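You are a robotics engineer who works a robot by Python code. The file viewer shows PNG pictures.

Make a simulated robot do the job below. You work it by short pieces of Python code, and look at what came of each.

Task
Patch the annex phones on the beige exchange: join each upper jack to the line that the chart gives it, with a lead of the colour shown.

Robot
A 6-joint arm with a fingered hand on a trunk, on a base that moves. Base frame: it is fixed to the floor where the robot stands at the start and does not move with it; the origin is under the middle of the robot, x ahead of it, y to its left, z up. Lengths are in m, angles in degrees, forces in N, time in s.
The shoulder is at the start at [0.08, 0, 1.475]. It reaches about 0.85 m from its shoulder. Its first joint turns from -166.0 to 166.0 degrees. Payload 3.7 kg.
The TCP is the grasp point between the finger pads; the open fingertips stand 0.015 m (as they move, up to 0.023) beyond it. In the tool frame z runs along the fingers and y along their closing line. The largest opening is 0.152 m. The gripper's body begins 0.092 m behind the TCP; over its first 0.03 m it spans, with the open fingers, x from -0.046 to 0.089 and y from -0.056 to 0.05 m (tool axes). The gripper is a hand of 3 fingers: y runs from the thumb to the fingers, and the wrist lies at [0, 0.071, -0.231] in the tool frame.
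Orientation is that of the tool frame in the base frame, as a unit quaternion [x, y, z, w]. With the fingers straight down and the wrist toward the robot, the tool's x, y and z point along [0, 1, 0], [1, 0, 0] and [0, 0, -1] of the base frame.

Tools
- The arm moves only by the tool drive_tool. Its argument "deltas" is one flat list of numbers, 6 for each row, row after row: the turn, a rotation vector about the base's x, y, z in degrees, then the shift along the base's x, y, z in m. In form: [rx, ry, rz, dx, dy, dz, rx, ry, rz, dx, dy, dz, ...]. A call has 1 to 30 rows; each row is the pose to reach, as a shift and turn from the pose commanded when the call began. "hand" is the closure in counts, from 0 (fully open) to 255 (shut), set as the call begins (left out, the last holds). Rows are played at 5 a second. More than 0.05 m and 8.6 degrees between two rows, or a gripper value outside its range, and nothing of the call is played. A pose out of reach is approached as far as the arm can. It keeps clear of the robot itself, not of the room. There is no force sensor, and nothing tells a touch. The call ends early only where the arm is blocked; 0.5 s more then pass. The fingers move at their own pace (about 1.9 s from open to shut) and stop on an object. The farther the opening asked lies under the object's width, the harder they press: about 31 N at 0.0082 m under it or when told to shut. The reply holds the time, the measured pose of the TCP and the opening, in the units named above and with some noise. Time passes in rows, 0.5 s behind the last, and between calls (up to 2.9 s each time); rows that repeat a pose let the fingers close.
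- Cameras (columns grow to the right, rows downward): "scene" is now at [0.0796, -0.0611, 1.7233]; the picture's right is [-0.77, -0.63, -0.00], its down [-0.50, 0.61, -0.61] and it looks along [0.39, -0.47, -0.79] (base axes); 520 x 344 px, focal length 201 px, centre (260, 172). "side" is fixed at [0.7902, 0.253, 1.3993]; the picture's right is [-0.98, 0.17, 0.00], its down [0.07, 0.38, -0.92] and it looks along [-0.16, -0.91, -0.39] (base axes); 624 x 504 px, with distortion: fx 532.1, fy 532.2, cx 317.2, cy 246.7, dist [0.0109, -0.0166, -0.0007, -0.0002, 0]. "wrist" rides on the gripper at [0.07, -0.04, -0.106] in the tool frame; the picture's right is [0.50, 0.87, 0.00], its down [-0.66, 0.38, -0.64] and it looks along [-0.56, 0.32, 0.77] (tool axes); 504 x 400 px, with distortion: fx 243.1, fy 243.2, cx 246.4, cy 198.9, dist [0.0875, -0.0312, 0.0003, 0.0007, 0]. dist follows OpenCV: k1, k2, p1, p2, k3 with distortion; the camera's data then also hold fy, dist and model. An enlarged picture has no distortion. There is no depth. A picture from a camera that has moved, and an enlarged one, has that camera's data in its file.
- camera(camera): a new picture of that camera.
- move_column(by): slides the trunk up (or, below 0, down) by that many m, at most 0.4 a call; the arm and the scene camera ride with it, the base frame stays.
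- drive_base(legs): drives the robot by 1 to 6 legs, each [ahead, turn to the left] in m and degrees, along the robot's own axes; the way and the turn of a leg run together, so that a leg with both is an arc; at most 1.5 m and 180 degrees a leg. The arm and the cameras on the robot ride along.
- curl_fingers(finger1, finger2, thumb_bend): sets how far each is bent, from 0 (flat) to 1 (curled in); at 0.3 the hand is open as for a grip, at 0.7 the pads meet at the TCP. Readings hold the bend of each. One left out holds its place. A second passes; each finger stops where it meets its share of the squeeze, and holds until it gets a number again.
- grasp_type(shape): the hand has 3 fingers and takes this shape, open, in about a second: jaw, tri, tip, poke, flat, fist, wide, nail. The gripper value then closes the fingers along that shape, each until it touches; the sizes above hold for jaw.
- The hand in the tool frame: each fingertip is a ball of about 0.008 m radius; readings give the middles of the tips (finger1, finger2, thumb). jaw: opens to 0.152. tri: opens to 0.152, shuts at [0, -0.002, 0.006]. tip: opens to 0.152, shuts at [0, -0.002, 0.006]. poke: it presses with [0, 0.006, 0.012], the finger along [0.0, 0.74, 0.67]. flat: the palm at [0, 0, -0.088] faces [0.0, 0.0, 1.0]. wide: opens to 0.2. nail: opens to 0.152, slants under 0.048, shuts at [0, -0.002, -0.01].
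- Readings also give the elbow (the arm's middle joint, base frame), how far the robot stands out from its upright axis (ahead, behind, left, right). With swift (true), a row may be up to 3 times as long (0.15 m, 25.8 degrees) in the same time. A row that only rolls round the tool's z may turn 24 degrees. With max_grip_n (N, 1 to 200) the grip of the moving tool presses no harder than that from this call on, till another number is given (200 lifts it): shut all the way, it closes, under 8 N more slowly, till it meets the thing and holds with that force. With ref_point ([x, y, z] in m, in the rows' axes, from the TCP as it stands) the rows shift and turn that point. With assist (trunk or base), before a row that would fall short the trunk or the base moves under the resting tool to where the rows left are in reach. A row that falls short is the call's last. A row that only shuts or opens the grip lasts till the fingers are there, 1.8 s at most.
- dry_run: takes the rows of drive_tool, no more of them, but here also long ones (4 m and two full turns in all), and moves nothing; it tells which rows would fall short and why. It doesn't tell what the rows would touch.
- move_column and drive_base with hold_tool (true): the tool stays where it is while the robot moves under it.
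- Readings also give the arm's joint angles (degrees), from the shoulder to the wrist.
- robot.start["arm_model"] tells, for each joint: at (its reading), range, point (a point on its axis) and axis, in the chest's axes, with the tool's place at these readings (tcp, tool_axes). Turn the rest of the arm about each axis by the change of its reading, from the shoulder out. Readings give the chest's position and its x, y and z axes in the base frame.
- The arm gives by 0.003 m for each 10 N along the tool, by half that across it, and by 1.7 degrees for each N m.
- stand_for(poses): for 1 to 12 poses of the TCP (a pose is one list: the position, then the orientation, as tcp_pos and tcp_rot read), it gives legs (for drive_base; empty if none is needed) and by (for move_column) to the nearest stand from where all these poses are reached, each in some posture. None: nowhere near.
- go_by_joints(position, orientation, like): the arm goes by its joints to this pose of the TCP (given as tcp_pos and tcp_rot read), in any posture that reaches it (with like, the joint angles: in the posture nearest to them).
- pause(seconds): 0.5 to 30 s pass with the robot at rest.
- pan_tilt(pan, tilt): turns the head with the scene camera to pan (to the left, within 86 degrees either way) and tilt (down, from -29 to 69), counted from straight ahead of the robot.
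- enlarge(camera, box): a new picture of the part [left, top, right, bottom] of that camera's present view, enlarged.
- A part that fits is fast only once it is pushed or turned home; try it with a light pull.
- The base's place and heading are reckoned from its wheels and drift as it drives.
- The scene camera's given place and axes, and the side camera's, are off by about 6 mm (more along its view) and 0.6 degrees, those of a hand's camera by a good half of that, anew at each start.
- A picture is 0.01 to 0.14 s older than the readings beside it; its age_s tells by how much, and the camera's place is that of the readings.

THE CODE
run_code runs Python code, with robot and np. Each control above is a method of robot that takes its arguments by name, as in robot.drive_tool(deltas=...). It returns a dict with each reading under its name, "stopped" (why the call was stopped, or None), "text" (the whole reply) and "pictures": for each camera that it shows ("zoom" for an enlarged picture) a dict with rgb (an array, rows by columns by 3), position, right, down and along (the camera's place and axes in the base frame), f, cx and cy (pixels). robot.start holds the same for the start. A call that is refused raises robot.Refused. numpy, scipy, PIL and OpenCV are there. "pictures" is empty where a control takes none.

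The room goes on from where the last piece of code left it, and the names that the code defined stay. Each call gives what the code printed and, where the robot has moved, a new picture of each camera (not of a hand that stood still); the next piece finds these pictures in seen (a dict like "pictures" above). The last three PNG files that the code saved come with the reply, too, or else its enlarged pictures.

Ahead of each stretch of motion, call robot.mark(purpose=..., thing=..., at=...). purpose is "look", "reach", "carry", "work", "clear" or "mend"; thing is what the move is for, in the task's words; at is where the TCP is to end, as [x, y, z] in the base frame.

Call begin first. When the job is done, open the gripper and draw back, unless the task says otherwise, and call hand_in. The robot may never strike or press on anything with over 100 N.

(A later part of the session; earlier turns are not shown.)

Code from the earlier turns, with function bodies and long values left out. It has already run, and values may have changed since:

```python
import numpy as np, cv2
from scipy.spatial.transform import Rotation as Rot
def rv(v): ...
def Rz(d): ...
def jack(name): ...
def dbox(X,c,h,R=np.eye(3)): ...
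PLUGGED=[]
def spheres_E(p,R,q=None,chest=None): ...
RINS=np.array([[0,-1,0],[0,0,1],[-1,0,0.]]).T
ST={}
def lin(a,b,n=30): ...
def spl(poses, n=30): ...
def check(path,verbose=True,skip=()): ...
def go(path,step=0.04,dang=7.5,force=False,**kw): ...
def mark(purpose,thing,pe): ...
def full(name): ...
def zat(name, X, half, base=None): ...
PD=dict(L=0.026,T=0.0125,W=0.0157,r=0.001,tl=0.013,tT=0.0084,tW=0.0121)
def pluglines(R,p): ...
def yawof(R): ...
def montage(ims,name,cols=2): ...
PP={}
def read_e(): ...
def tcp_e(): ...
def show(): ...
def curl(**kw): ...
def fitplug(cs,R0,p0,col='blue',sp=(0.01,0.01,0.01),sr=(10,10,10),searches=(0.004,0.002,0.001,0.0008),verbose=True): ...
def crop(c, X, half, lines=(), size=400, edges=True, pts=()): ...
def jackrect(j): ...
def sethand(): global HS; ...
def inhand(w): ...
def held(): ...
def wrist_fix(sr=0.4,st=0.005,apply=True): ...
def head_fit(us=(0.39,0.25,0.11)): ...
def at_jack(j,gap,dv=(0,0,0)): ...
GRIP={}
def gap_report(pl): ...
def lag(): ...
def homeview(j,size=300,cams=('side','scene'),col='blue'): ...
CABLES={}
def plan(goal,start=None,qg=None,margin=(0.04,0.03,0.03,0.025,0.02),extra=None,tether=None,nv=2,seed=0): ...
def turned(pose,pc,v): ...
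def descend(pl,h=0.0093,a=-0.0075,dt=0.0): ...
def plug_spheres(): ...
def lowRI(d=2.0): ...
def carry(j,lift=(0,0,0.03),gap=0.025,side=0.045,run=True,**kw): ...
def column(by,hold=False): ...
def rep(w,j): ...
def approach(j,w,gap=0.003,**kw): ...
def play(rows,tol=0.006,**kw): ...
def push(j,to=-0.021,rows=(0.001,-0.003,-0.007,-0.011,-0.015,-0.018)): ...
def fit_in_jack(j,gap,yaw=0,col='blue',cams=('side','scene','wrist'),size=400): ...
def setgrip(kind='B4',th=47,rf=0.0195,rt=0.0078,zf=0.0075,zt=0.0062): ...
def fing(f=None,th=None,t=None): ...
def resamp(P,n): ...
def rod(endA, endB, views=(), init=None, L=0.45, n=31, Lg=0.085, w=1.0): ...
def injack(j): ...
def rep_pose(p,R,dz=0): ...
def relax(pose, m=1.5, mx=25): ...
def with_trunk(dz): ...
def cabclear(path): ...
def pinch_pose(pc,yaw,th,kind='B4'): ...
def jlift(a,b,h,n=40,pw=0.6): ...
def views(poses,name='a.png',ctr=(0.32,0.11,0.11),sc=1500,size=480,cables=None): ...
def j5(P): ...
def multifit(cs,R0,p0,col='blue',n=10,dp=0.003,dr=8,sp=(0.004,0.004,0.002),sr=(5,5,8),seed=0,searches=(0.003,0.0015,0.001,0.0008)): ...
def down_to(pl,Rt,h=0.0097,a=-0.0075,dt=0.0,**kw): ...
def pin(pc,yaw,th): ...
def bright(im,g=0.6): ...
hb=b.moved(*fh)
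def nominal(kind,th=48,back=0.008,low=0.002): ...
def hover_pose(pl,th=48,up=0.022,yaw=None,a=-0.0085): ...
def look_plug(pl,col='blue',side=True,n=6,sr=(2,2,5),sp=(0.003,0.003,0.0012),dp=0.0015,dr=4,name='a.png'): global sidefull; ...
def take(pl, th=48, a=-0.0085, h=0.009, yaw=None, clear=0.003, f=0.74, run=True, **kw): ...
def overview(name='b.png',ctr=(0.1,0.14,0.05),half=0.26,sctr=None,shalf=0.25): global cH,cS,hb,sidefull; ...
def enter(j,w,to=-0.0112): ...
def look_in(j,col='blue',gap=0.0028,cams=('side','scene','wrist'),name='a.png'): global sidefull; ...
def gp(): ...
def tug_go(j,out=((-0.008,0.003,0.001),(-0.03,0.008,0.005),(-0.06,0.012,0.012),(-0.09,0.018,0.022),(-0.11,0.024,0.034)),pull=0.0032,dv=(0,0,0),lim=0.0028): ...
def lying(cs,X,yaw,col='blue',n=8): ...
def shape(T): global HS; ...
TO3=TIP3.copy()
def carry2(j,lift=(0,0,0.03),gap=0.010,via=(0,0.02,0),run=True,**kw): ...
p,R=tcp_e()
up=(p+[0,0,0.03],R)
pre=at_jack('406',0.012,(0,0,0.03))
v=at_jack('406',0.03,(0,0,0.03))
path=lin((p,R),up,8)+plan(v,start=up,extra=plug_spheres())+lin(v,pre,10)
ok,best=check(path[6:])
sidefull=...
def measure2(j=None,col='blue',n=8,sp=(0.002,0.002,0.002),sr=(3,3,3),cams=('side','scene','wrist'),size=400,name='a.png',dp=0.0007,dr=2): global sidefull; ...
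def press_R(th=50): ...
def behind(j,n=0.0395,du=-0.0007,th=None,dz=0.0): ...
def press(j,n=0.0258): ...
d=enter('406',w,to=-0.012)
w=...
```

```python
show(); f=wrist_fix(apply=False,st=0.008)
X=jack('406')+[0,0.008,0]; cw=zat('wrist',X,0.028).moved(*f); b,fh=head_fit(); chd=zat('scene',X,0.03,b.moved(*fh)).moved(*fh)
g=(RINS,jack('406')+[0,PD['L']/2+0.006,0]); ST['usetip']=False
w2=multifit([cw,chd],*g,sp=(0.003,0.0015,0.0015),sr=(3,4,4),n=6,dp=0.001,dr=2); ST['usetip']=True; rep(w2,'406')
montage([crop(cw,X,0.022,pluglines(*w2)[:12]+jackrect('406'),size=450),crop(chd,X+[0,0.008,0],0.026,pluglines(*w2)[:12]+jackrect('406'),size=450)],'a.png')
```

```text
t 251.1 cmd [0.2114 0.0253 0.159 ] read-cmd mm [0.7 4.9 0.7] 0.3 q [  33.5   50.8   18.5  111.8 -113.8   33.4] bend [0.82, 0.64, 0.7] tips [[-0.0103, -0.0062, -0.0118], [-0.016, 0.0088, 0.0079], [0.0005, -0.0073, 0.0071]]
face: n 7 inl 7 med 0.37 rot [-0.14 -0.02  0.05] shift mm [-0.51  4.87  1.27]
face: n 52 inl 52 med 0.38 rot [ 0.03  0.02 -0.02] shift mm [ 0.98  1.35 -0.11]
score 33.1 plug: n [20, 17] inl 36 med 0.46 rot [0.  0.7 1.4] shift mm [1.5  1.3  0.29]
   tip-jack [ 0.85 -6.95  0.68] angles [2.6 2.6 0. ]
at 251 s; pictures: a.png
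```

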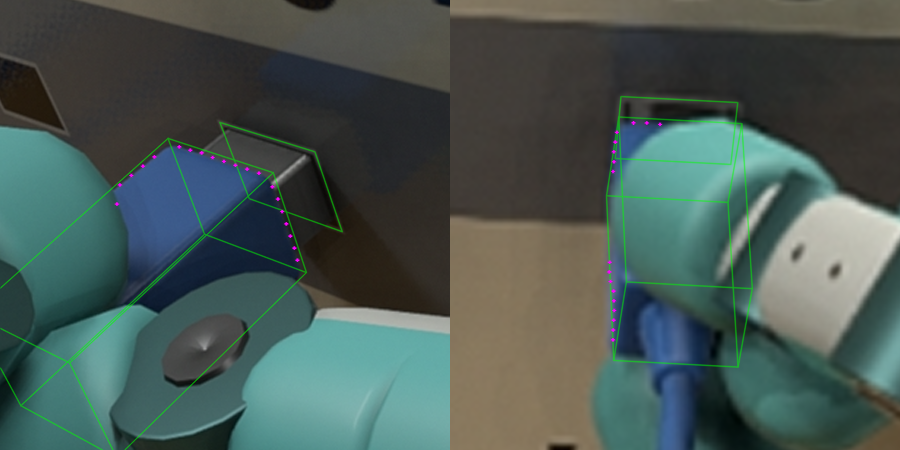

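```python
def behind(j,n=0.041,du=-0.0007,th=None,dz=0.0):
    p,R=tcp_e(); l=read_e()[0][1]-p[1]
    if l>0.002: p=p+[0,l-0.001,0]; play([(p,R)])
    fing(f=0.61,th=0.67); R1=R if th is None else press_R(th)
    a=p+R@gp(); b=jack(j)+[du,n,dz]; v=Rot.from_matrix(R1@R.T).as_rotvec(); print('back mm',((b-a)*1e3).round(1),'turn',np.degrees(v).round(1)); rows=[]
    for s in ((0.55,1) if np.degrees(np.linalg.norm(v))<5 else (0.35,0.75,1)):
        Rs=rv(v*s*s)@R; rows.append((a+(b-a)*np.array([s*s,s,s])-Rs@gp(),Rs))
    play(rows); lag()
behind('406',th=50); wrist_fix(); w=look_in('406',gap=0.0055); print('pinch-jack',((tcp_e()[0]+tcp_e()[1]@gp()-jack('406'))*1e3).round(1))
```

```text
back mm [ 4.8 12.1 -4.5] turn [ -3.4   3.5 -10. ]
lag mm [-0.2 -0.4 -0.6] rot [ 0.1 -0.1 -0.1] tips [[-0.0103, -0.0062, -0.0118], [-0.0226, 0.0133, 0.0056], [0.0003, -0.0144, 0.0058]]
face: n 34 inl 32 med 0.47 rot [ 0.09 -0.22  0.01] shift mm [-1.54 -0.54 -0.58]
face: n 57 inl 57 med 0.43 rot [ 0.02  0.02 -0.02] shift mm [ 1.48  1.37 -0.29]
score 62.4 plug: n [13, 28, 48] inl 84 med 1.06 rot [-0.1 -2.9  2.6] shift mm [-2.01 -0.03 -0.94]
   tip-jack [ 0.12 -6.5   0.39] angles [ 0.8 -0.8  2.3]
   rear-jack [ 0.7 33.5 -1.2]
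pinch-jack [-1.9 40.6 -0.3]
at 255 s; pictures: scene, wrist, side, a.png
```

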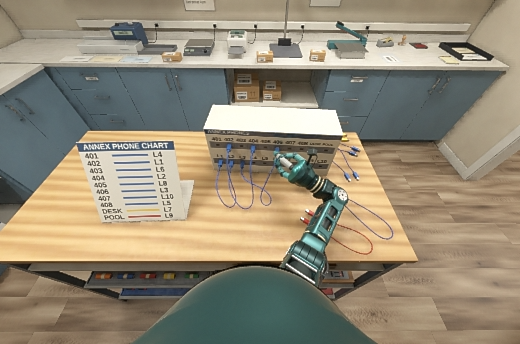

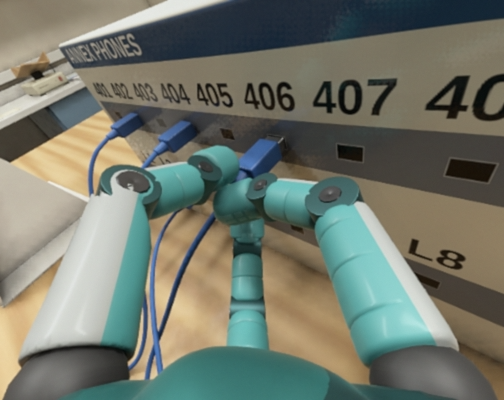

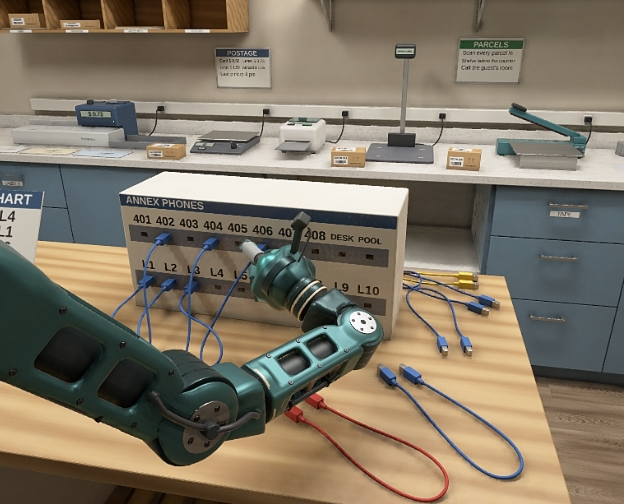

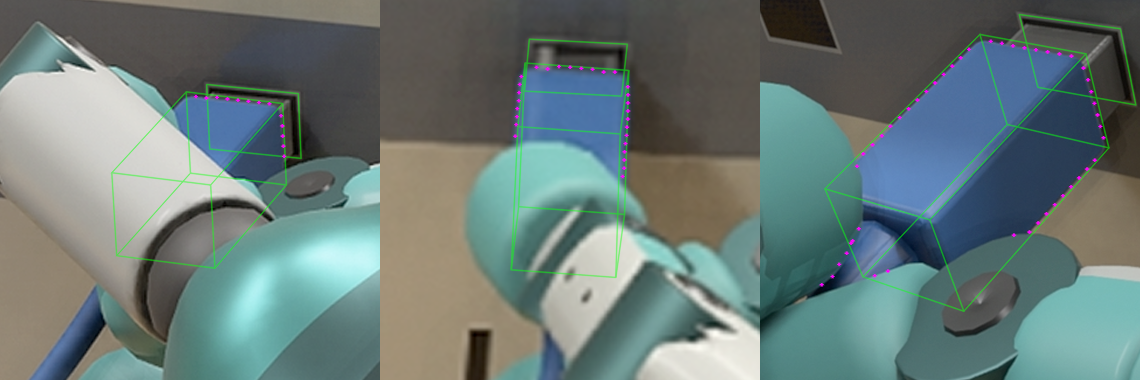

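```python
def press(j,w=None,n=0.0258):
    p,R=tcp_e()
    if w is not None:
        rear=w[1]-w[0][:,0]*(PD['L']/2+0.005); e=rear-(p+R@gp()); c=np.array([e[0]-0.0008,0,0.5*e[2]])
        if np.linalg.norm(c)>0.001: play([(p+c,R)])
    fing(f=0.74,th=0.70); lag(); p,R=tcp_e(); e=jack(j)-(p+R@gp()); d=-e[1]-n; du=e[0]-0.0012; dz=e[2]+(0.0007 if GRIP['kind']=='B4' else -0.0007)
    rows=[(p+[du*0.5,-0.3*d,dz*0.5],R),(p+[du+0.0003,-0.6*d,dz],R),(p+[du-0.0003,-0.85*d,dz],R),(p+[du-0.001,-d,dz],R),(p+[du-0.0002,-d,dz],R)]
    if not check(rows)[0]: raise RuntimeError('press out of range')
    play(rows,tol=0.014); lag()
def seated(j,col='blue',name='a.png',cams=('side','scene','wrist')):
    global sidefull
    g=(RINS,jack(j)+[0,PD['L']/2,0]); cs=[]
    if 'side' in cams: sidefull=full('side'); cs.append(zat('side',g[1],0.03,sidefull))
    if 'scene' in cams:
        b,fh=head_fit()
        if fh is not None: cs.append(zat('scene',g[1],0.03,b.moved(*fh)).moved(*fh))
    if 'wrist' in cams:
        cmd=ST['cmd']; ST['cmd']=read_e(); f=wrist_fix(apply=False,st=0.004)
        if f is not None: cs.append(zat('wrist',g[1]-[0,0.004,0],0.026).moved(*f))
        ST['cmd']=cmd
    ST['usetip']=False; w=fitplug(cs,*g,col=col,sp=(0.004,0.0004,0.0004),sr=(2,2,2),searches=(0.004,0.002,0.001)); ST['usetip']=True
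    if w: print('shoulder off the face mm',round(1e3*(w[1][1]-PD['L']/2),2))
    X=jack(j)+[0,0.006,0]; montage([bright(crop(c,X,0.018,pluglines(*g)[:12],size=400),0.7) for c in cs],name,cols=3); return w
press('406',w); seated('406')
```

```text
lag mm [0.3 1.4 0. ] rot [ 0.  -0.  -0.1] tips [[-0.0091, -0.0047, -0.0114], [-0.0097, 0.0053, 0.0047], [0.0007, -0.0096, 0.0063]]
ok qmin [ 33.  32.  51. 115. -99.  40.] qmax [ 33.  35.  56. 115. -99.  42.] end [ 33.  35.  51. 115. -99.  40.] jump 2.7 {'table': 67, 'exch': 18, 'chart': 332, 'plugs': 75}
lag mm [-0.5  8.4  0.3] rot [-0.  -0.   0.5] tips [[-0.0097, -0.0059, -0.0128], [-0.0097, 0.0053, 0.0047], [0.0001, -0.0096, 0.0056]]
face: n 59 inl 59 med 0.43 rot [ 0.01  0.03 -0.02] shift mm [ 1.58  1.53 -0.34]
face: n 36 inl 34 med 0.45 rot [-0.05 -0.02  0.03] shift mm [ 0.82 -0.23 -0.02]
plug: n [20, 30] inl 46 med 0.69 rot [ 1.9  2.1 -0.8] shift mm [ 2.6  -0.06  0.65]
shoulder off the face mm -2.6
at 258 s; pictures: scene, wrist, side, a.png
```

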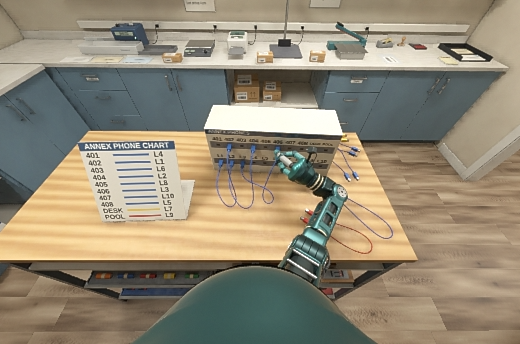

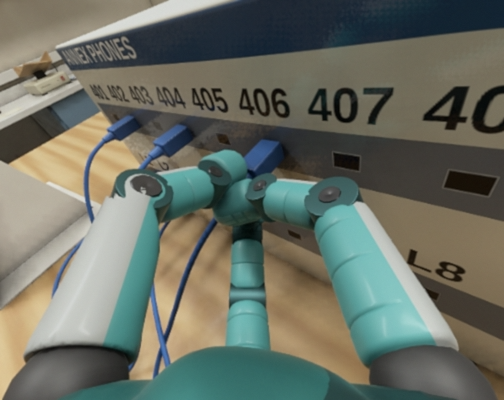

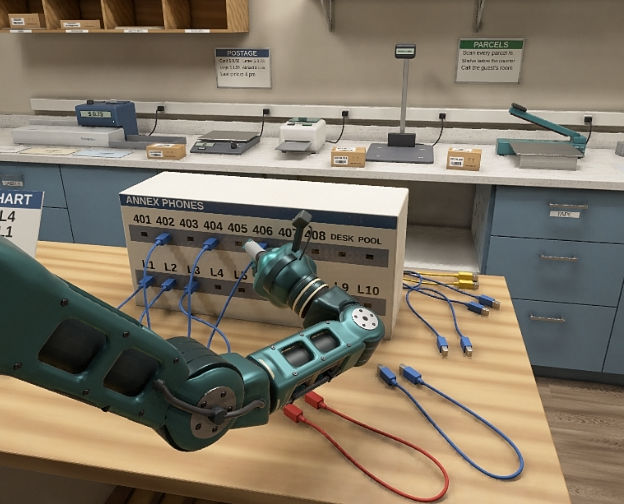

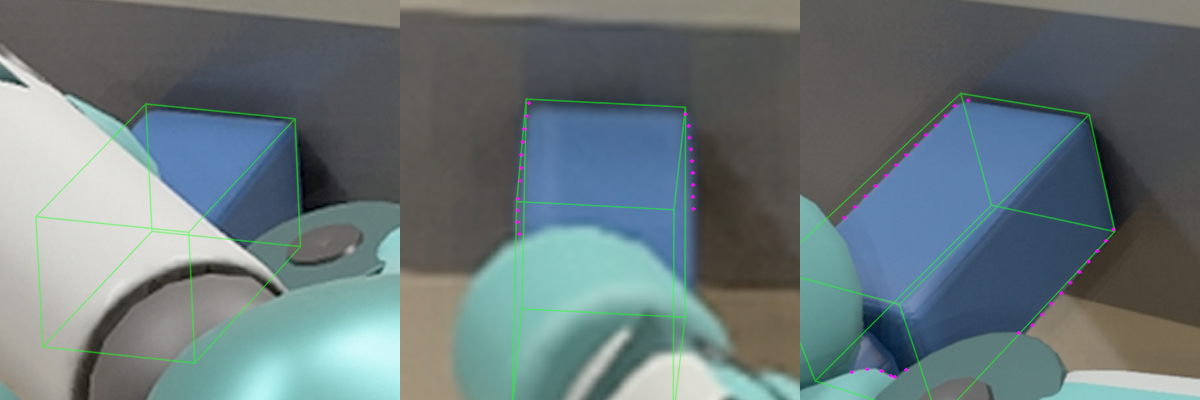

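```python
ok=tug_go('406',out=((-0.008,0.003,0),(-0.03,0.012,0),(-0.06,0.025,0),(-0.075,0.035,0)),dv=(0.0012,0,0)); print(ok); show()
overview(ctr=(0.18,0.14,0.03),half=0.24,shalf=0.22)
montage(homeview('406',size=400),'a.png',cols=4)
```

```text
gave under pull mm 2.9
lag mm [-1.3 -0.3  0.3] rot [ 0.1 -0.  -0.2] tips [[-0.0097, -0.0059, -0.0128], [-0.0097, 0.0053, 0.0047], [0.0001, -0.0096, 0.0056]]
PULL FREED IT?
False
t 258.7 cmd [0.217  0.0392 0.1542] read-cmd mm [-1.3 -0.3  0.3] 0.2 q [ 33.2  31.7  56.7 115.1 -98.4  42.5] bend [0.82, 0.69, 0.69] tips [[-0.0097, -0.0059, -0.0128], [-0.0097, 0.0053, 0.0047], [0.0001, -0.0096, 0.0056]]
face: n 58 inl 58 med 0.46 rot [ 0.01  0.02 -0.02] shift mm [ 1.54  1.5  -0.43]
face: n 58 inl 58 med 0.45 rot [ 0.01  0.02 -0.02] shift mm [ 1.54  1.5  -0.43]
plug: n [7, 29] inl 34 med 0.27 rot [ 1.5  0.4 -1.2] shift mm [3.24 0.07 0.21]
shoulder off the face mm -3.24
at 259 s; pictures: scene, wrist, side, b.png, a.png
```

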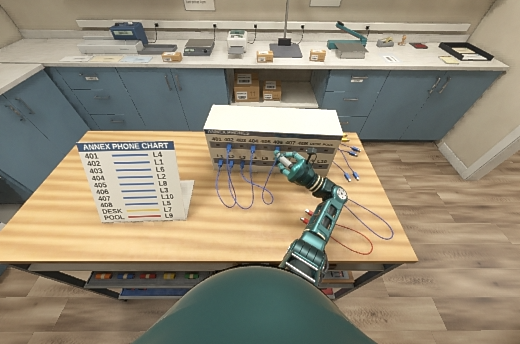

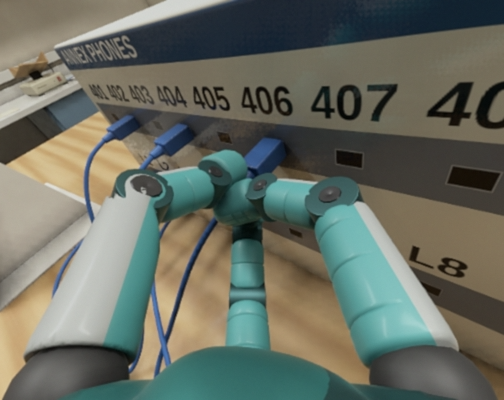

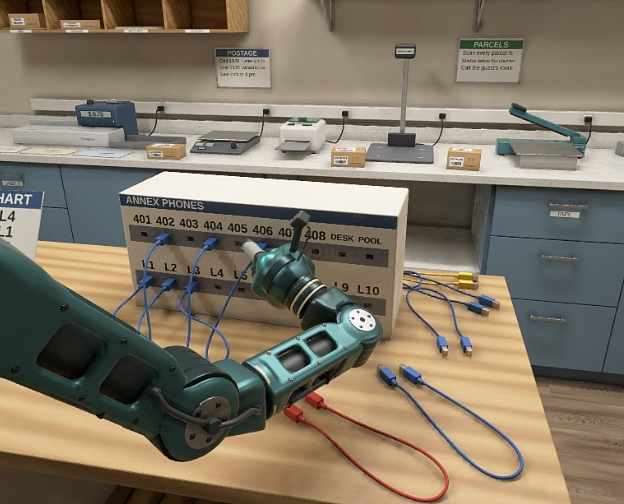

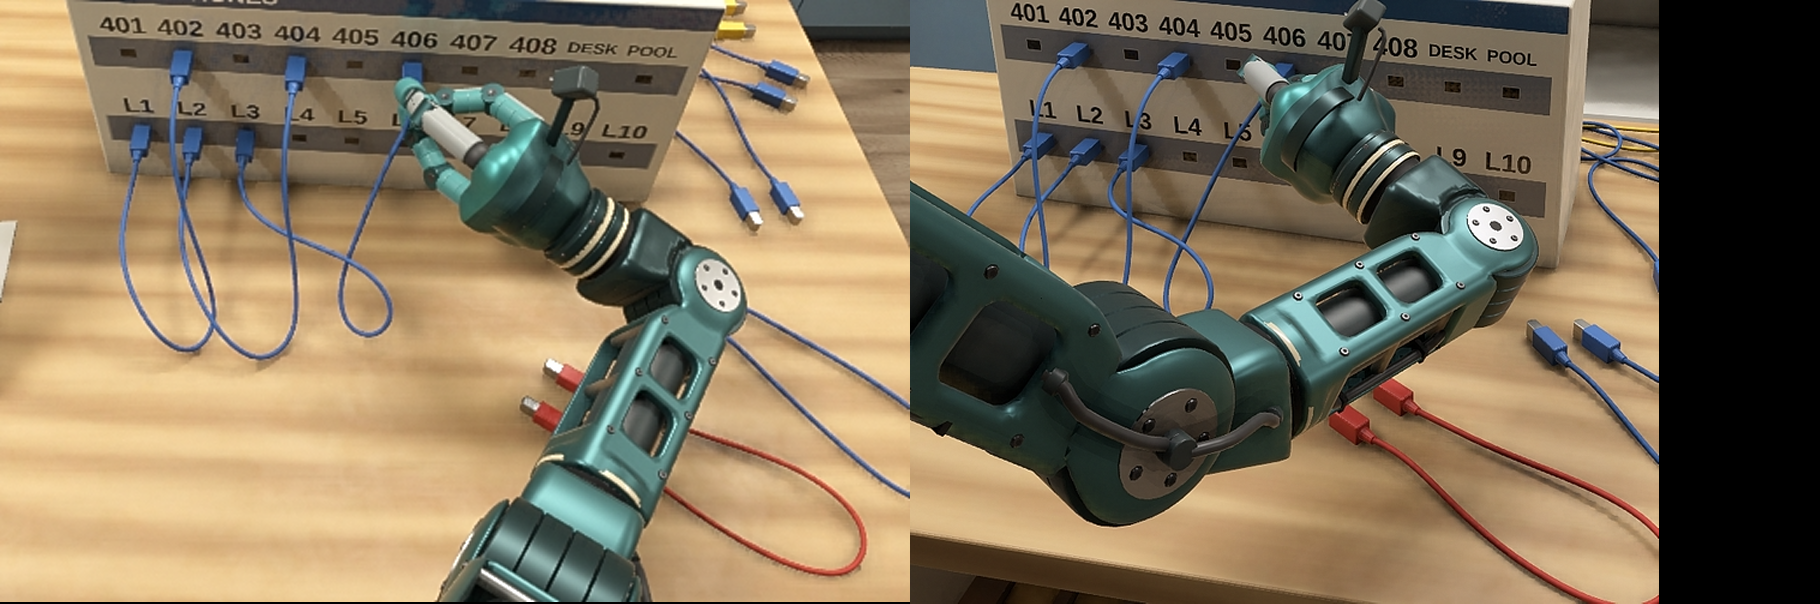

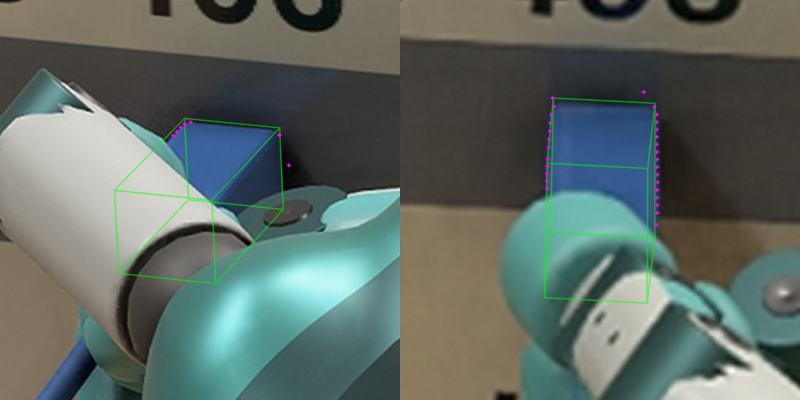

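```python
def shoulder_img(j,size=300):
    X=jack(j)+[-0.002,0.002,0.002]; return bright(crop(zat('side',X,0.03,sidefull),X,0.013,size=size,edges=False),0.6)
def let_go(j,out):
    p,R=tcp_e(); n1=read_e()[0][1]; p=p+[0,n1-p[1],0]
    mark('clear',ST.get('what','blue lead')+' in jack '+j,p+out[-1])
    fing(f=0.60,th=0.66); PLUGGED.append(j); play([(p+x,R) for x in out])
i0=shoulder_img('406'); p,R=tcp_e(); play([(p+[0,0.003,0],R)]); lag(); i1=shoulder_img('406')
print(np.abs(i0.astype(int)-i1)[60:200,150:260].mean())
let_go('406',((-0.008,0.003,0),(-0.03,0.012,0),(-0.06,0.025,0),(-0.075,0.035,0))); show()
montage([i0,i1]+homeview('406',size=300),'a.png',cols=4)
```

```text
lag mm [-0.4 -2.8  0.6] rot [ 0.   0.1 -0.3] tips [[-0.0093, -0.0063, -0.0117], [-0.0089, 0.0047, 0.0067], [-0.0003, -0.0087, 0.0062]]
4.618311688311688
t 261.6 cmd [0.142  0.0744 0.1542] read-cmd mm [1.3 0.6 1.3] 0.2 q [  43.1   34.6   51.3  115.1 -108.5   44.6] bend [0.82, 0.6, 0.66] tips [[-0.0093, -0.0063, -0.0117], [-0.024, 0.0138, 0.0066], [-0.0002, -0.0159, 0.0054]]
face: n 64 inl 62 med 0.6 rot [ 0.01  0.01 -0.01] shift mm [ 1.26  1.6  -0.36]
plug: n [47, 54] inl 92 med 0.92 rot [ 0.6 -1.5  2. ] shift mm [-1.21 -0.55 -0.39]
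shoulder off the face mm 1.21
at 262 s; pictures: scene, wrist, side, a.png
```

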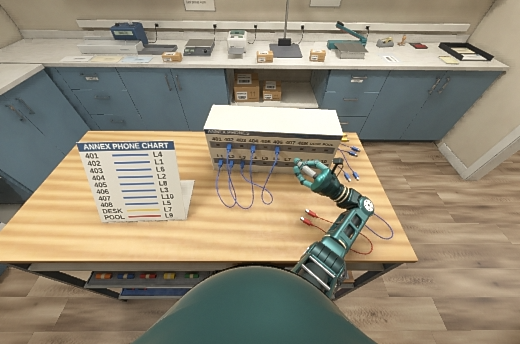

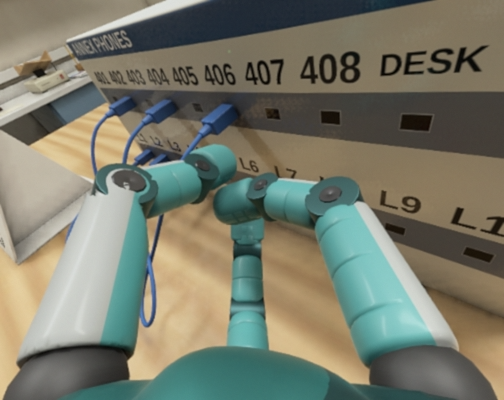

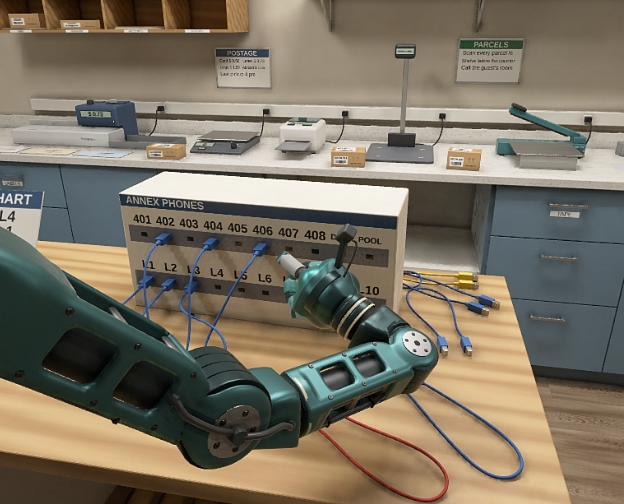

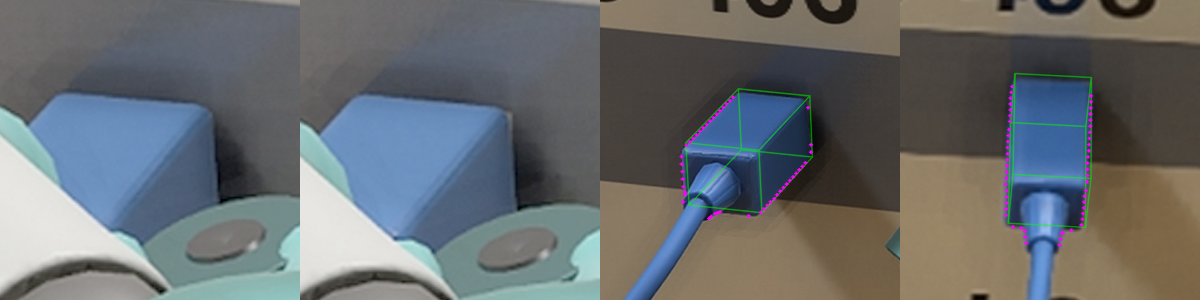

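```python
p,R=tcp_e(); PLUGGED.remove('406')
tg=jack('406')+[0.0,0.0368,-0.0005]-R@gp()
mark('mend','blue lead from L3 in jack 406',tg)
go(spl([(tg+[-0.025,0.008,0.0],R),(tg,R)]),step=0.03); lag(); wrist_fix(); print('pinch-jack',((tcp_e()[0]+tcp_e()[1]@gp()-jack('406'))*1e3).round(1))
mark('work','blue lead from L3 into jack 406',tg+[0,-0.002,0])
i0=shoulder_img('406'); press('406',(RINS,jack('406')+[0.0005,0.015,-0.0005])); i1=shoulder_img('406')
p,R=tcp_e(); l=read_e()[0][1]-p[1]; play([(p+[0.001,0.6*l,0],R),(p+[0.001,l+0.0035,0],R)],tol=0.012); lag(); i2=shoulder_img('406')
montage([i0,i1,i2],'a.png',cols=4)
```

```text
ok qmin [  33.   32.   50.  115. -109.   43.] qmax [ 43.  35.  57. 115. -99.  44.] end [ 33.  32.  57. 115. -99.  43.] jump 0.9 {'table': 66, 'exch': 32, 'chart': 327, 'plugs': 72}
lag mm [-0.4  0.8  0.4] rot [ 0.  -0.  -0.1] tips [[-0.0093, -0.0063, -0.0117], [-0.024, 0.0138, 0.0066], [-0.0002, -0.0159, 0.0054]]
face: n 34 inl 32 med 0.46 rot [ 0.    0.05 -0.04] shift mm [0.11 1.17 0.29]
pinch-jack [-0.  37.9 -0.3]
lag mm [-0.1  0.5 -0.2] rot [0.  0.  0.1] tips [[-0.0093, -0.0063, -0.0117], [-0.0086, 0.0045, 0.0056], [-0.0004, -0.0097, 0.0071]]
ok qmin [ 33.  32.  51. 115. -99.  40.] qmax [ 33.  35.  55. 115. -99.  42.] end [ 33.  34.  52. 115. -99.  40.] jump 1.8 {'table': 68, 'exch': 18, 'chart': 332, 'plugs': 74}
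lag mm [0.2 7.8 0.1] rot [ 0.  -0.1  0.3] tips [[-0.0115, -0.0059, -0.0137], [-0.0081, 0.0049, 0.0049], [-0.0012, -0.0114, 0.008]]
lag mm [ 0.3 -1.6  0.5] rot [ 0.1  0.1 -0.2] tips [[-0.0115, -0.0059, -0.0137], [-0.0087, 0.0043, 0.0057], [-0.001, -0.0097, 0.0079]]
at 267 s; pictures: scene, wrist, side, a.png
```

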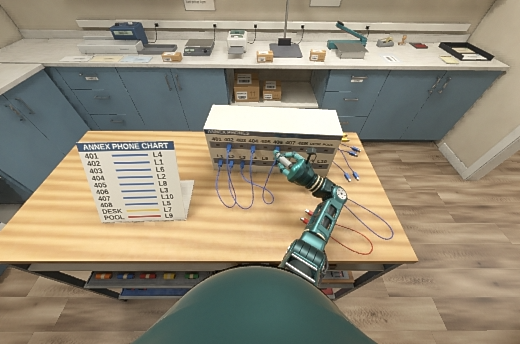

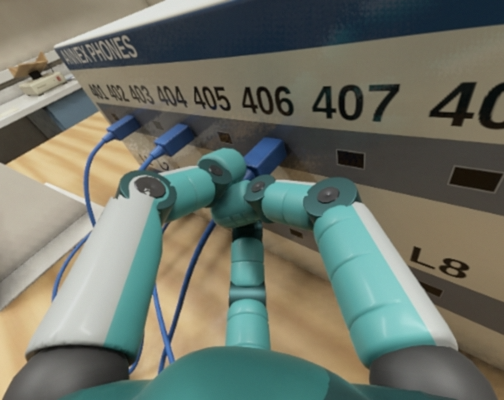

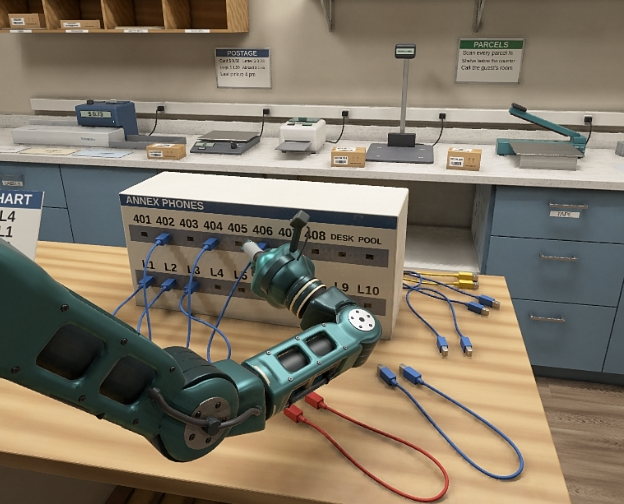

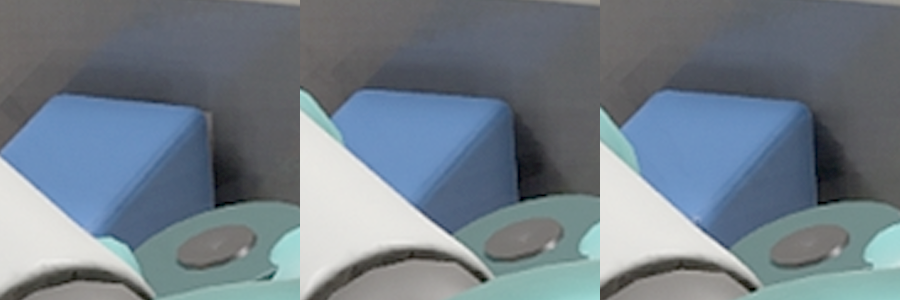

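```python
let_go('406',((-0.008,0.003,0),(-0.03,0.012,0),(-0.06,0.025,0),(-0.075,0.035,0))); show()
overview(ctr=(0.1,0.14,0.03),half=0.24,shalf=0.22)
ims=homeview('406',size=300)
cz=zat('side',[-0.02,0.1,0.007],0.045,sidefull); chd=zat('scene',[-0.02,0.1,0.007],0.045,hb).moved(hb.R,hb.t)
for k in ('C1','C2'):
    w=multifit([cz,chd],*PP[k],sp=(0.006,0.006,1e-5),sr=(0.01,0.01,10),n=6,dp=0.003,dr=6,searches=(0.006,0.003,0.0015,0.001)); print(k,w[1],yawof(w[0])); PP[k]=w
    ims.append(crop(cz,w[1],0.03,pluglines(*w),size=300))
montage(ims,'a.png',cols=4)
```

```text
t 269.2 cmd [0.1418 0.0723 0.1543] read-cmd mm [1.4 0.2 0.5] 0.1 q [  42.9   35.2   50.2  114.9 -108.5   43.9] bend [0.82, 0.6, 0.66] tips [[-0.01, -0.0055, -0.0131], [-0.0242, 0.0138, 0.0074], [0.0002, -0.0156, 0.0067]]
face: n 62 inl 62 med 0.52 rot [ 0.02  0.02 -0.01] shift mm [ 1.26  1.32 -0.16]
face: n 62 inl 62 med 0.52 rot [ 0.02  0.02 -0.01] shift mm [ 1.25  1.31 -0.16]
plug: n [52, 51] inl 89 med 0.84 rot [ 0.7 -0.8  0.4] shift mm [-0.54  0.15 -0.03]
shoulder off the face mm 0.54
Traceback (most recent call last):
  File "code163", line 6, in <module>
    w=multifit([cz,chd],*PP[k],sp=(0.006,0.006,1e-5),sr=(0.01,0.01,10),n=6,dp=0.003,dr=6,searches=(0.006,0.003,0.0015,0.001)); print(k,w[1],yawof(w[0])); PP[k]=w
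  File "code110", line 13, in multifit
    ST['lastE']=best[2]; ST['score']=best[0]; print('score',round(best[0],1),best[3].strip()); return best[1]
                ~~~~^^^
TypeError: 'NoneType' object is not subscriptable
at 269 s; pictures: scene, wrist, side, b.png
```

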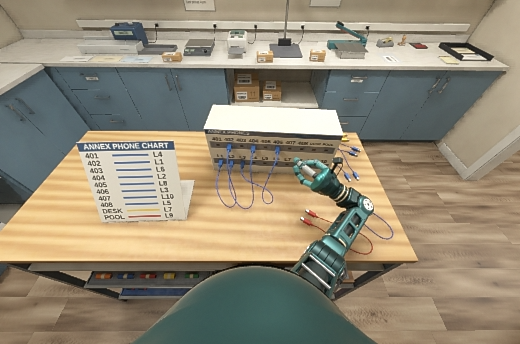

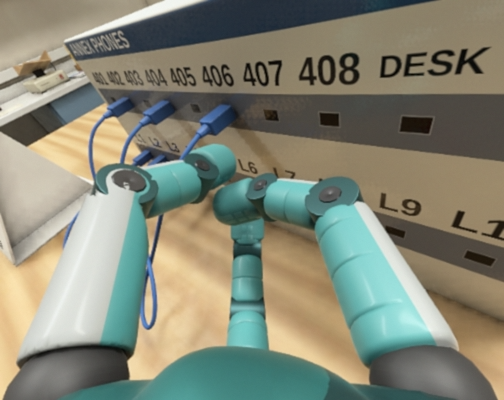

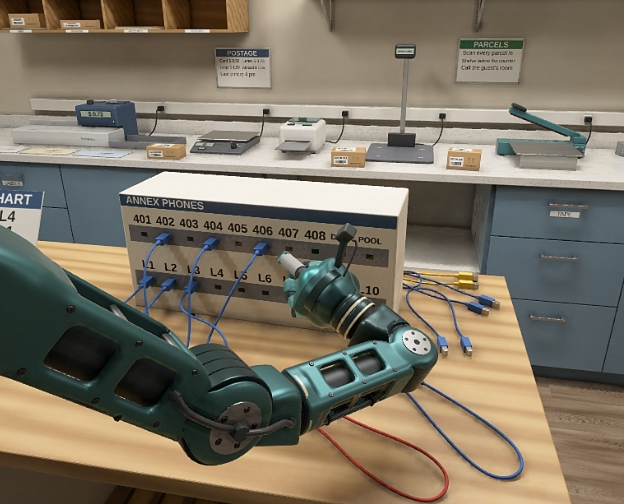

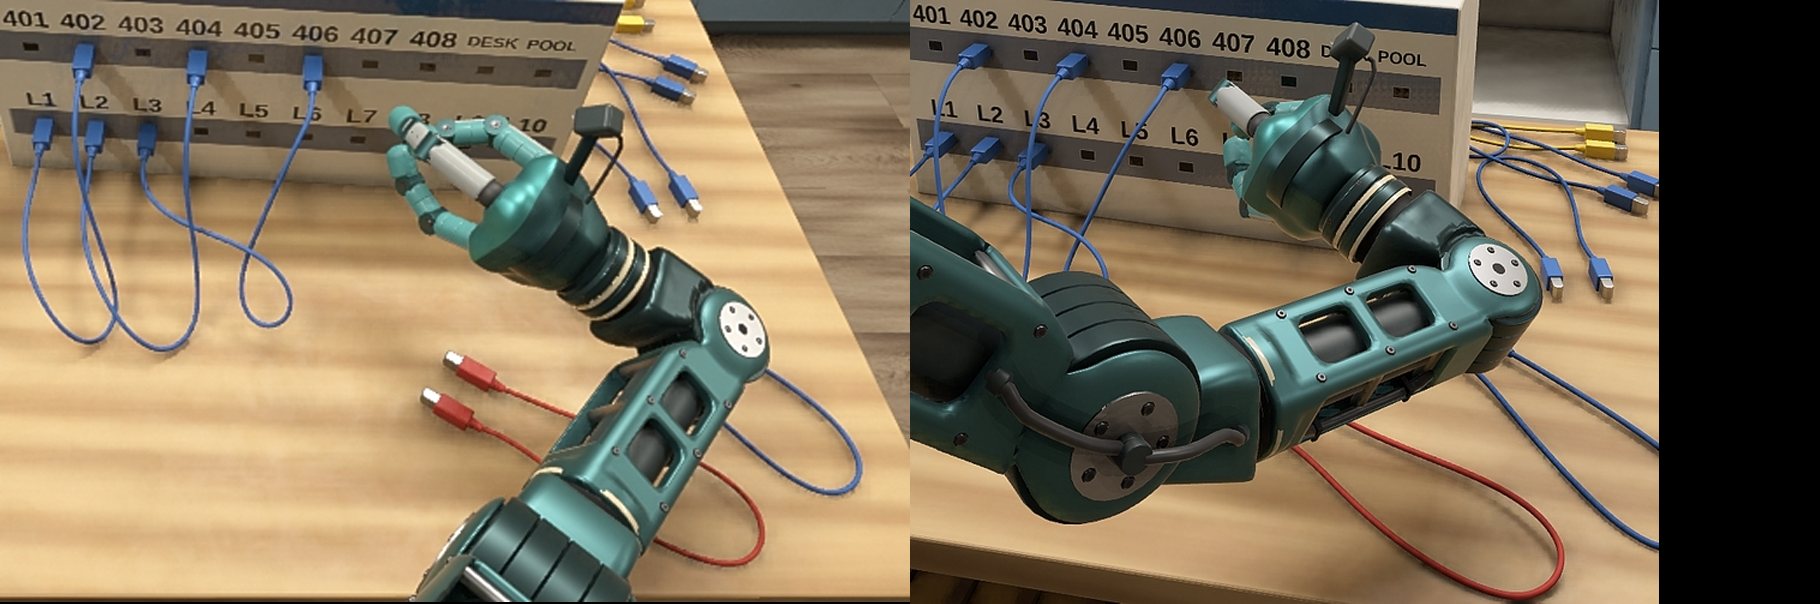

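```python
ims=[shoulder_img(j) for j in ('402','404','406','L1','L2','L3')]; montage(ims,'a.png',cols=6)
for j in ('402','404'): homeview(j)
c=zat('side',[-0.06,0.16,0.04],0.11,sidefull); s=624/780
for nm,(a,b_) in dict(C1=((262,289),(232,258)),C2=((360,285),(322,258))).items():
    A=c.on(a[0]*s,a[1]*s,0.00715); B=c.on(b_[0]*s,b_[1]*s,0.00715); y=np.degrees(np.arctan2(*(B-A)[[1,0]])); print(nm,A,y,PP[nm][1]); PP[nm]=(Rz(y),A)
```

```text
face: n 62 inl 62 med 0.52 rot [ 0.02  0.02 -0.01] shift mm [ 1.25  1.31 -0.15]
plug: n [50, 59] inl 99 med 0.93 rot [ 1.  -0.3  1.4] shift mm [-0.4  -0.09  0.09]
shoulder off the face mm 0.4
face: n 62 inl 62 med 0.52 rot [ 0.02  0.02 -0.01] shift mm [ 1.24  1.32 -0.16]
plug: n [54, 59] inl 104 med 1.06 rot [ 2.  -2.2  1.2] shift mm [-0.02 -0.19 -0.55]
shoulder off the face mm 0.02
C1 [-0.0099  0.1116  0.0072] -50.17536940788884 [-0.0104  0.1119  0.0073]
C2 [-0.0457  0.0997  0.0071] -40.67626332238343 [-0.0413  0.086   0.0073]
at 269 s; pictures: a.png
```

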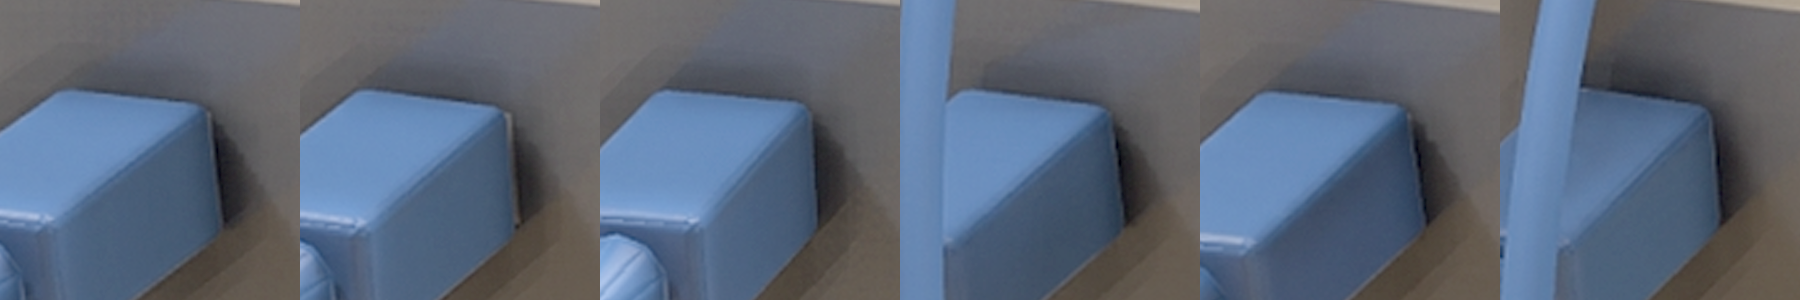

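```python
TO4=TO3[[1,0,2]]*[-1,1,1]
def other_clear(P,pl):
    S=spheres_E(*P); d1=dbox(S[:,:3],pl[1]+pl[0][:,0]*0.006,np.array([0.02,0.00625,0.00715]),pl[0])-S[:,3]
    C=np.array([pl[1]-pl[0][:,0]*s for s in np.linspace(0.014,0.07,12)]); C[:,2]=np.linspace(0.007,0.004,12)
    d2=(np.linalg.norm(S[:,None,:3]-C[None],axis=2)-S[:,3:4]-0.0025).min(1); return round(d1.min()*1e3,1),int(d1.argmin()),round(d2.min()*1e3,1),int(d2.argmin())
setgrip('B4',46); shape(TO4)
for a,b_ in (('C1','C2'),('C2','C1')):
    for th in (44,47):
        P=pinch_pose(PP[a][1]+PP[a][0]@[-0.009,0,0.002],yawof(PP[a][0]),th); print(a,th,other_clear(P,PP[b_]),rep_pose(*P))
nominal('B4',42); print([rep_pose(*at_jack('L4',-0.015),dz) for dz in (0,0.02)]); setgrip('B4',46); shape(TO4)
```

```text
C1 44 (np.float64(-3.9), 36, np.float64(0.5), 35) ('OK', [47, 36, 71, 10, -80, -119], [1, 101, 445, 257, 301])
C1 47 (np.float64(-3.9), 36, np.float64(-0.5), 35) ('OK', [48, 36, 70, 14, -79, -120], [1, 104, 448, 259, 305])
C2 44 (np.float64(10.4), 11, np.float64(2.2), 8) ('OK', [49, 50, 44, 16, -70, -134], [1, 102, 480, 286, 337])
C2 47 (np.float64(10.4), 11, np.float64(1.5), 8) ('OK', [51, 50, 42, 20, -69, -136], [1, 105, 485, 289, 343])
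[('OK', [23, 37, 42, 64, -91, -53], [10, 7, 244, 32, 34]), ('OK', [23, 40, 30, 64, -88, -61], [10, 7, 244, 32, 34])]
at 269 s; pictures: none, as the robot has not moved
```

```python
ST['what']='blue lead for 401 and L4'; C2=PP['C2']
CABLES['D']=resamp(np.array([[0.362,0.04,0.0625],[0.345,0.09,0.05],[0.30,0.12,0.04],[0.25,0.155,0.02],[0.245,0.2,0.005],[0.275,0.19,0.005],[0.27,0.13,0.03],[0.235,0.09,0.11],[0.225,0.04,0.152]]),40)
hov=hover_pose(C2,th=46); print(rep_pose(*hov))
p,R=tcp_e(); path=plan(hov,margin=(0.05,0.03,0.03,0.025,0.025)); ok,_=check(path)
if ok:
    mark('reach','blue lead for 401 and L4',hover_pose(C2,th=46,up=0.002)[0])
    curl(finger1=0.59); curl(finger2=0.82); sethand(); print(ST['r']['fingertips'])
    go(path); fing(th=0.70); show()
    w=look_plug(C2,dp=0.003,dr=6,n=8); gap_report(w)
```

```text
('OK', [51, 50, 46, 18, -73, -134], [21, 107, 485, 287, 282])
plan len 0.26 clear(table,exch,chart,plugs,cables) [ 21.  40. 400.  67.  70.] mid [ 53.  43. 422. 100. 101.] tcp lo [-0.06  0.07  0.04] hi [0.14 0.1  0.15]
ok qmin [  43.   35.   46.   18. -109. -134.] qmax [ 52.  50.  52. 114. -73.  41.] end [  51.   50.   46.   18.  -73. -134.] jump 3.0 {'table': 21, 'exch': 40, 'chart': 403, 'plugs': 69}
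[[0.0243, 0.0149, 0.0063], [0.0083, -0.0051, -0.0117], [0.0002, -0.0156, 0.0067]]
ok qmin [  43.   35.   46.   18. -109. -134.] qmax [ 52.  50.  53. 114. -73.  41.] end [  51.   50.   46.   18.  -73. -134.] jump 3.0 {'table': 17, 'exch': 40, 'chart': 399, 'plugs': 67}
t 279.2 cmd [-0.0617  0.1016  0.0375] read-cmd mm [ 1.3  0.4 -1. ] 0.1 q [  50.3   50.1   46.8   18.2  -73.5 -134. ] bend [0.59, 0.82, 0.7] tips [[0.0243, 0.0149, 0.0063], [0.0085, -0.0046, -0.0119], [-0.0001, -0.009, 0.0064]]
score 62.1 plug: n [65, 13] inl 68 med 0.45 rot [ 0.6  1.3 -4.1] shift mm [-4.63  0.68 -1.76]
plug [-0.0481  0.0971  0.0072] yaw -40.9 tilt [-0.8  1.   0. ]
balls (a,t,height) mm  left [-14.8  22.4  29. ] right [-12.6 -11.7  28.4] tucked [-28.3  -3.6  39.2]
at 279 s; pictures: scene, wrist, side, a.png
```

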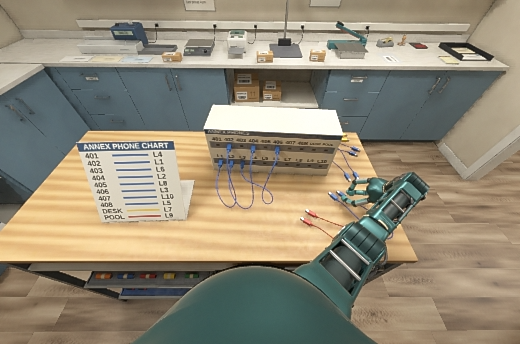

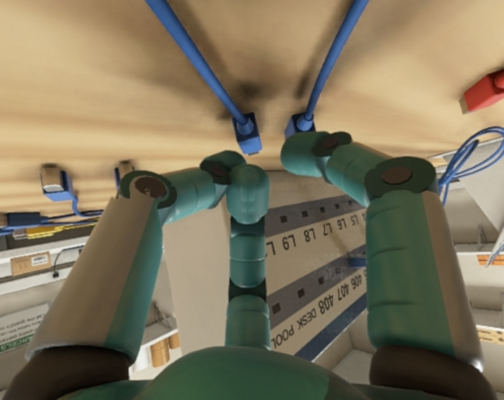

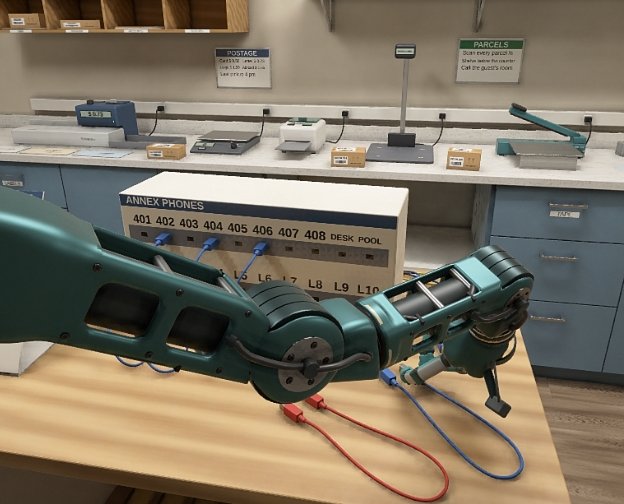

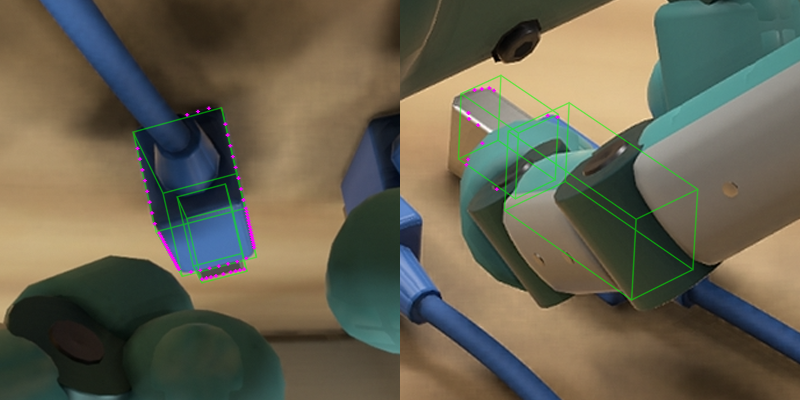

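```python
C2=(Rz(yawof(w[0])),w[1]); take(C2,th=46,h=0.008,a=-0.008)
g=held(); c=zat('wrist',g[1],0.022); w=multifit([c],*g,sp=(0.001,0.002,0.002),sr=(10,3,3),n=8,dp=0.001,dr=6); print(Rot.from_matrix(C2[0].T@w[0]).as_rotvec(degrees=True).round(1),((w[1]-C2[1])@C2[0]*1e3).round(1))
montage([bright(crop(c,g[1],0.018,pluglines(*w),size=450),0.7)],'a.png'); gap_report(w)
inhand(w); ST['RI']=RINS
via=at_jack('L4',0.020,(-0.135,0,0.022)); print(rep_pose(*via))
way=[pinch_pose([-0.05,0.10,0.05],-43,48),turned(pinch_pose([0.02,0.10,0.13],-62,58),np.array([0.02,0.10,0.13]),[0,-15,0]),at_jack('L4',0.035,(-0.19,0,0.06))]
path=spl(way+[via]); check(path); cabclear(path); print([j5(P).round().tolist() if j5(P) is not None else None for P in way+[via]])
```

```text
ok qmin [  50.   51.   37.   18.  -71. -136.] qmax [  50.   52.   43.   19.  -66. -134.] end [  50.   52.   39.   19.  -67. -136.] jump 3.3 {'table': -1, 'exch': 101, 'chart': 485, 'plugs': 287}
lag mm [1.3 0.1 1.4] rot [-0.  -0.1 -0.2] tips [[0.0247, 0.0144, 0.0056], [0.0088, -0.005, -0.0134], [-0.0004, -0.0084, 0.0066]]
balls (a,t,height) mm  left [-11.   19.2   8. ] right [ -7.4 -14.5   7.7] tucked [-25.1  -6.8  18.8]
bend [0.62, 0.82, 0.7] [[0.0179, 0.0109, 0.0077], [0.0101, -0.0058, -0.0132], [-0.0004, -0.0084, 0.0066]]
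tips apart 26.6
score 28.8 plug: n [38] inl 34 med 0.63 rot [-12.3  -1.2  -2.9] shift mm [ 0.18 -0.19 -1.66]
[-4.6  2.1 -4.8] [-1.2 -1.8 -1.6]
balls (a,t,height) mm  left [-7.5 13.3  9.7] right [ -5.2 -13.2   9.3] tucked [-24.4  -6.7  19.2]
('OK', [39, 40, 33, 67, -99, -64], [17, 44, 375, 56, 55])
ok qmin [  39.   36.   33.   19. -107. -135.] qmax [ 50.  51.  86.  67. -68. -61.] end [ 39.  40.  33.  67. -99. -64.] jump 1.8 {'table': 4, 'exch': 44, 'chart': 375, 'plugs': 56}
clear(table,exch,chart,plugs,cables) [  4.  44. 375.  56.  55.]
[[50.0, 49.0, 52.0, 19.0, -77.0, -130.0], [50.0, 36.0, 86.0, 27.0, -96.0, -94.0], [45.0, 44.0, 35.0, 66.0, -106.0, -61.0], [39.0, 40.0, 33.0, 67.0, -99.0, -64.0]]
at 282 s; pictures: scene, wrist, side, a.png
```

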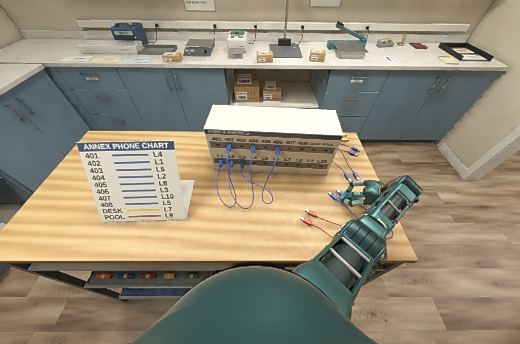

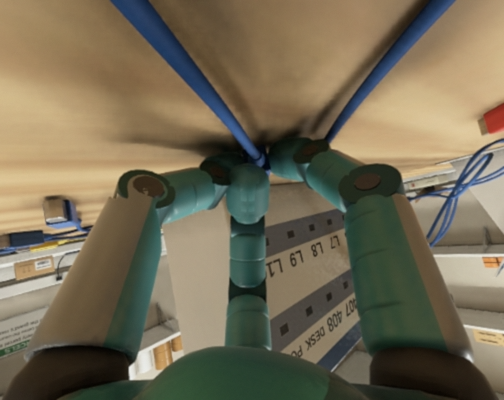

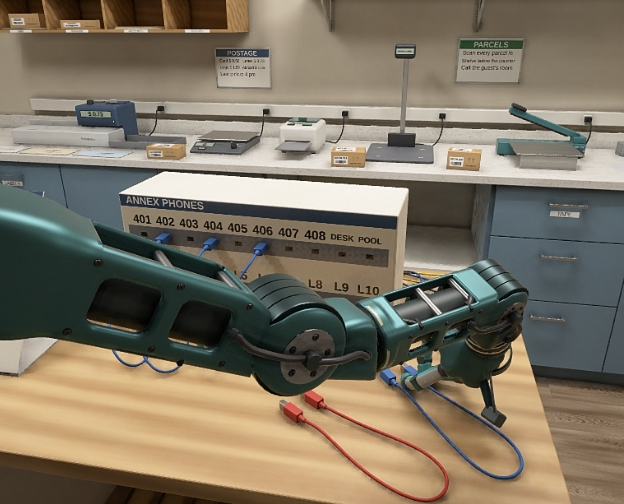

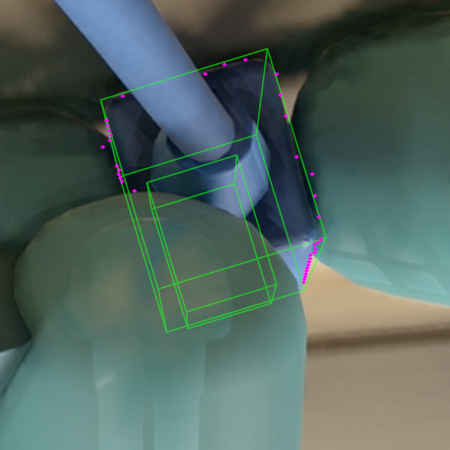

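```python
mark('carry','blue lead for 401 and L4 to jack L4',at_jack('L4',-0.0127)[0])
p,R=tcp_e(); play([(p+[0,0,0.002],R),(p+[0,0,0.008],R)]); fing(f=0.74,th=0.70); show()
T=np.array(ST['r']['fingertips']); print('apart',np.linalg.norm(T[0]-T[2]))
g=held(); c=zat('wrist',g[1],0.022); w=multifit([c],*g,sp=(0.001,0.002,0.002),sr=(10,3,3),n=8,dp=0.001,dr=6); print(Rot.from_matrix(C2[0].T@w[0]).as_rotvec(degrees=True).round(1))
montage([bright(crop(c,g[1],0.018,pluglines(*w),size=450),0.7)],'a.png'); gap_report(w)
```

```text
t 283.9 cmd [-0.0602  0.0963  0.0245] read-cmd mm [ 0.3  1.4 -0.1] 0.2 q [  49.8   50.9   42.3   18.3  -69.7 -134.3] bend [0.65, 0.82, 0.7] tips [[0.0148, 0.0092, 0.008], [0.0105, -0.0062, -0.0131], [0.0003, -0.0095, 0.0061]]
apart 0.023739208074407204
score 21.6 plug: n [28] inl 24 med 0.46 rot [13.2  0.3  0.1] shift mm [-1.02 -0.01 -2.05]
[ 4.7  1.9 -2.5]
balls (a,t,height) mm  left [-6.1 11.8 10.5] right [ -7.4 -11.8   9.2] tucked [-25.4  -4.2  19.2]
at 284 s; pictures: scene, wrist, side, a.png
```

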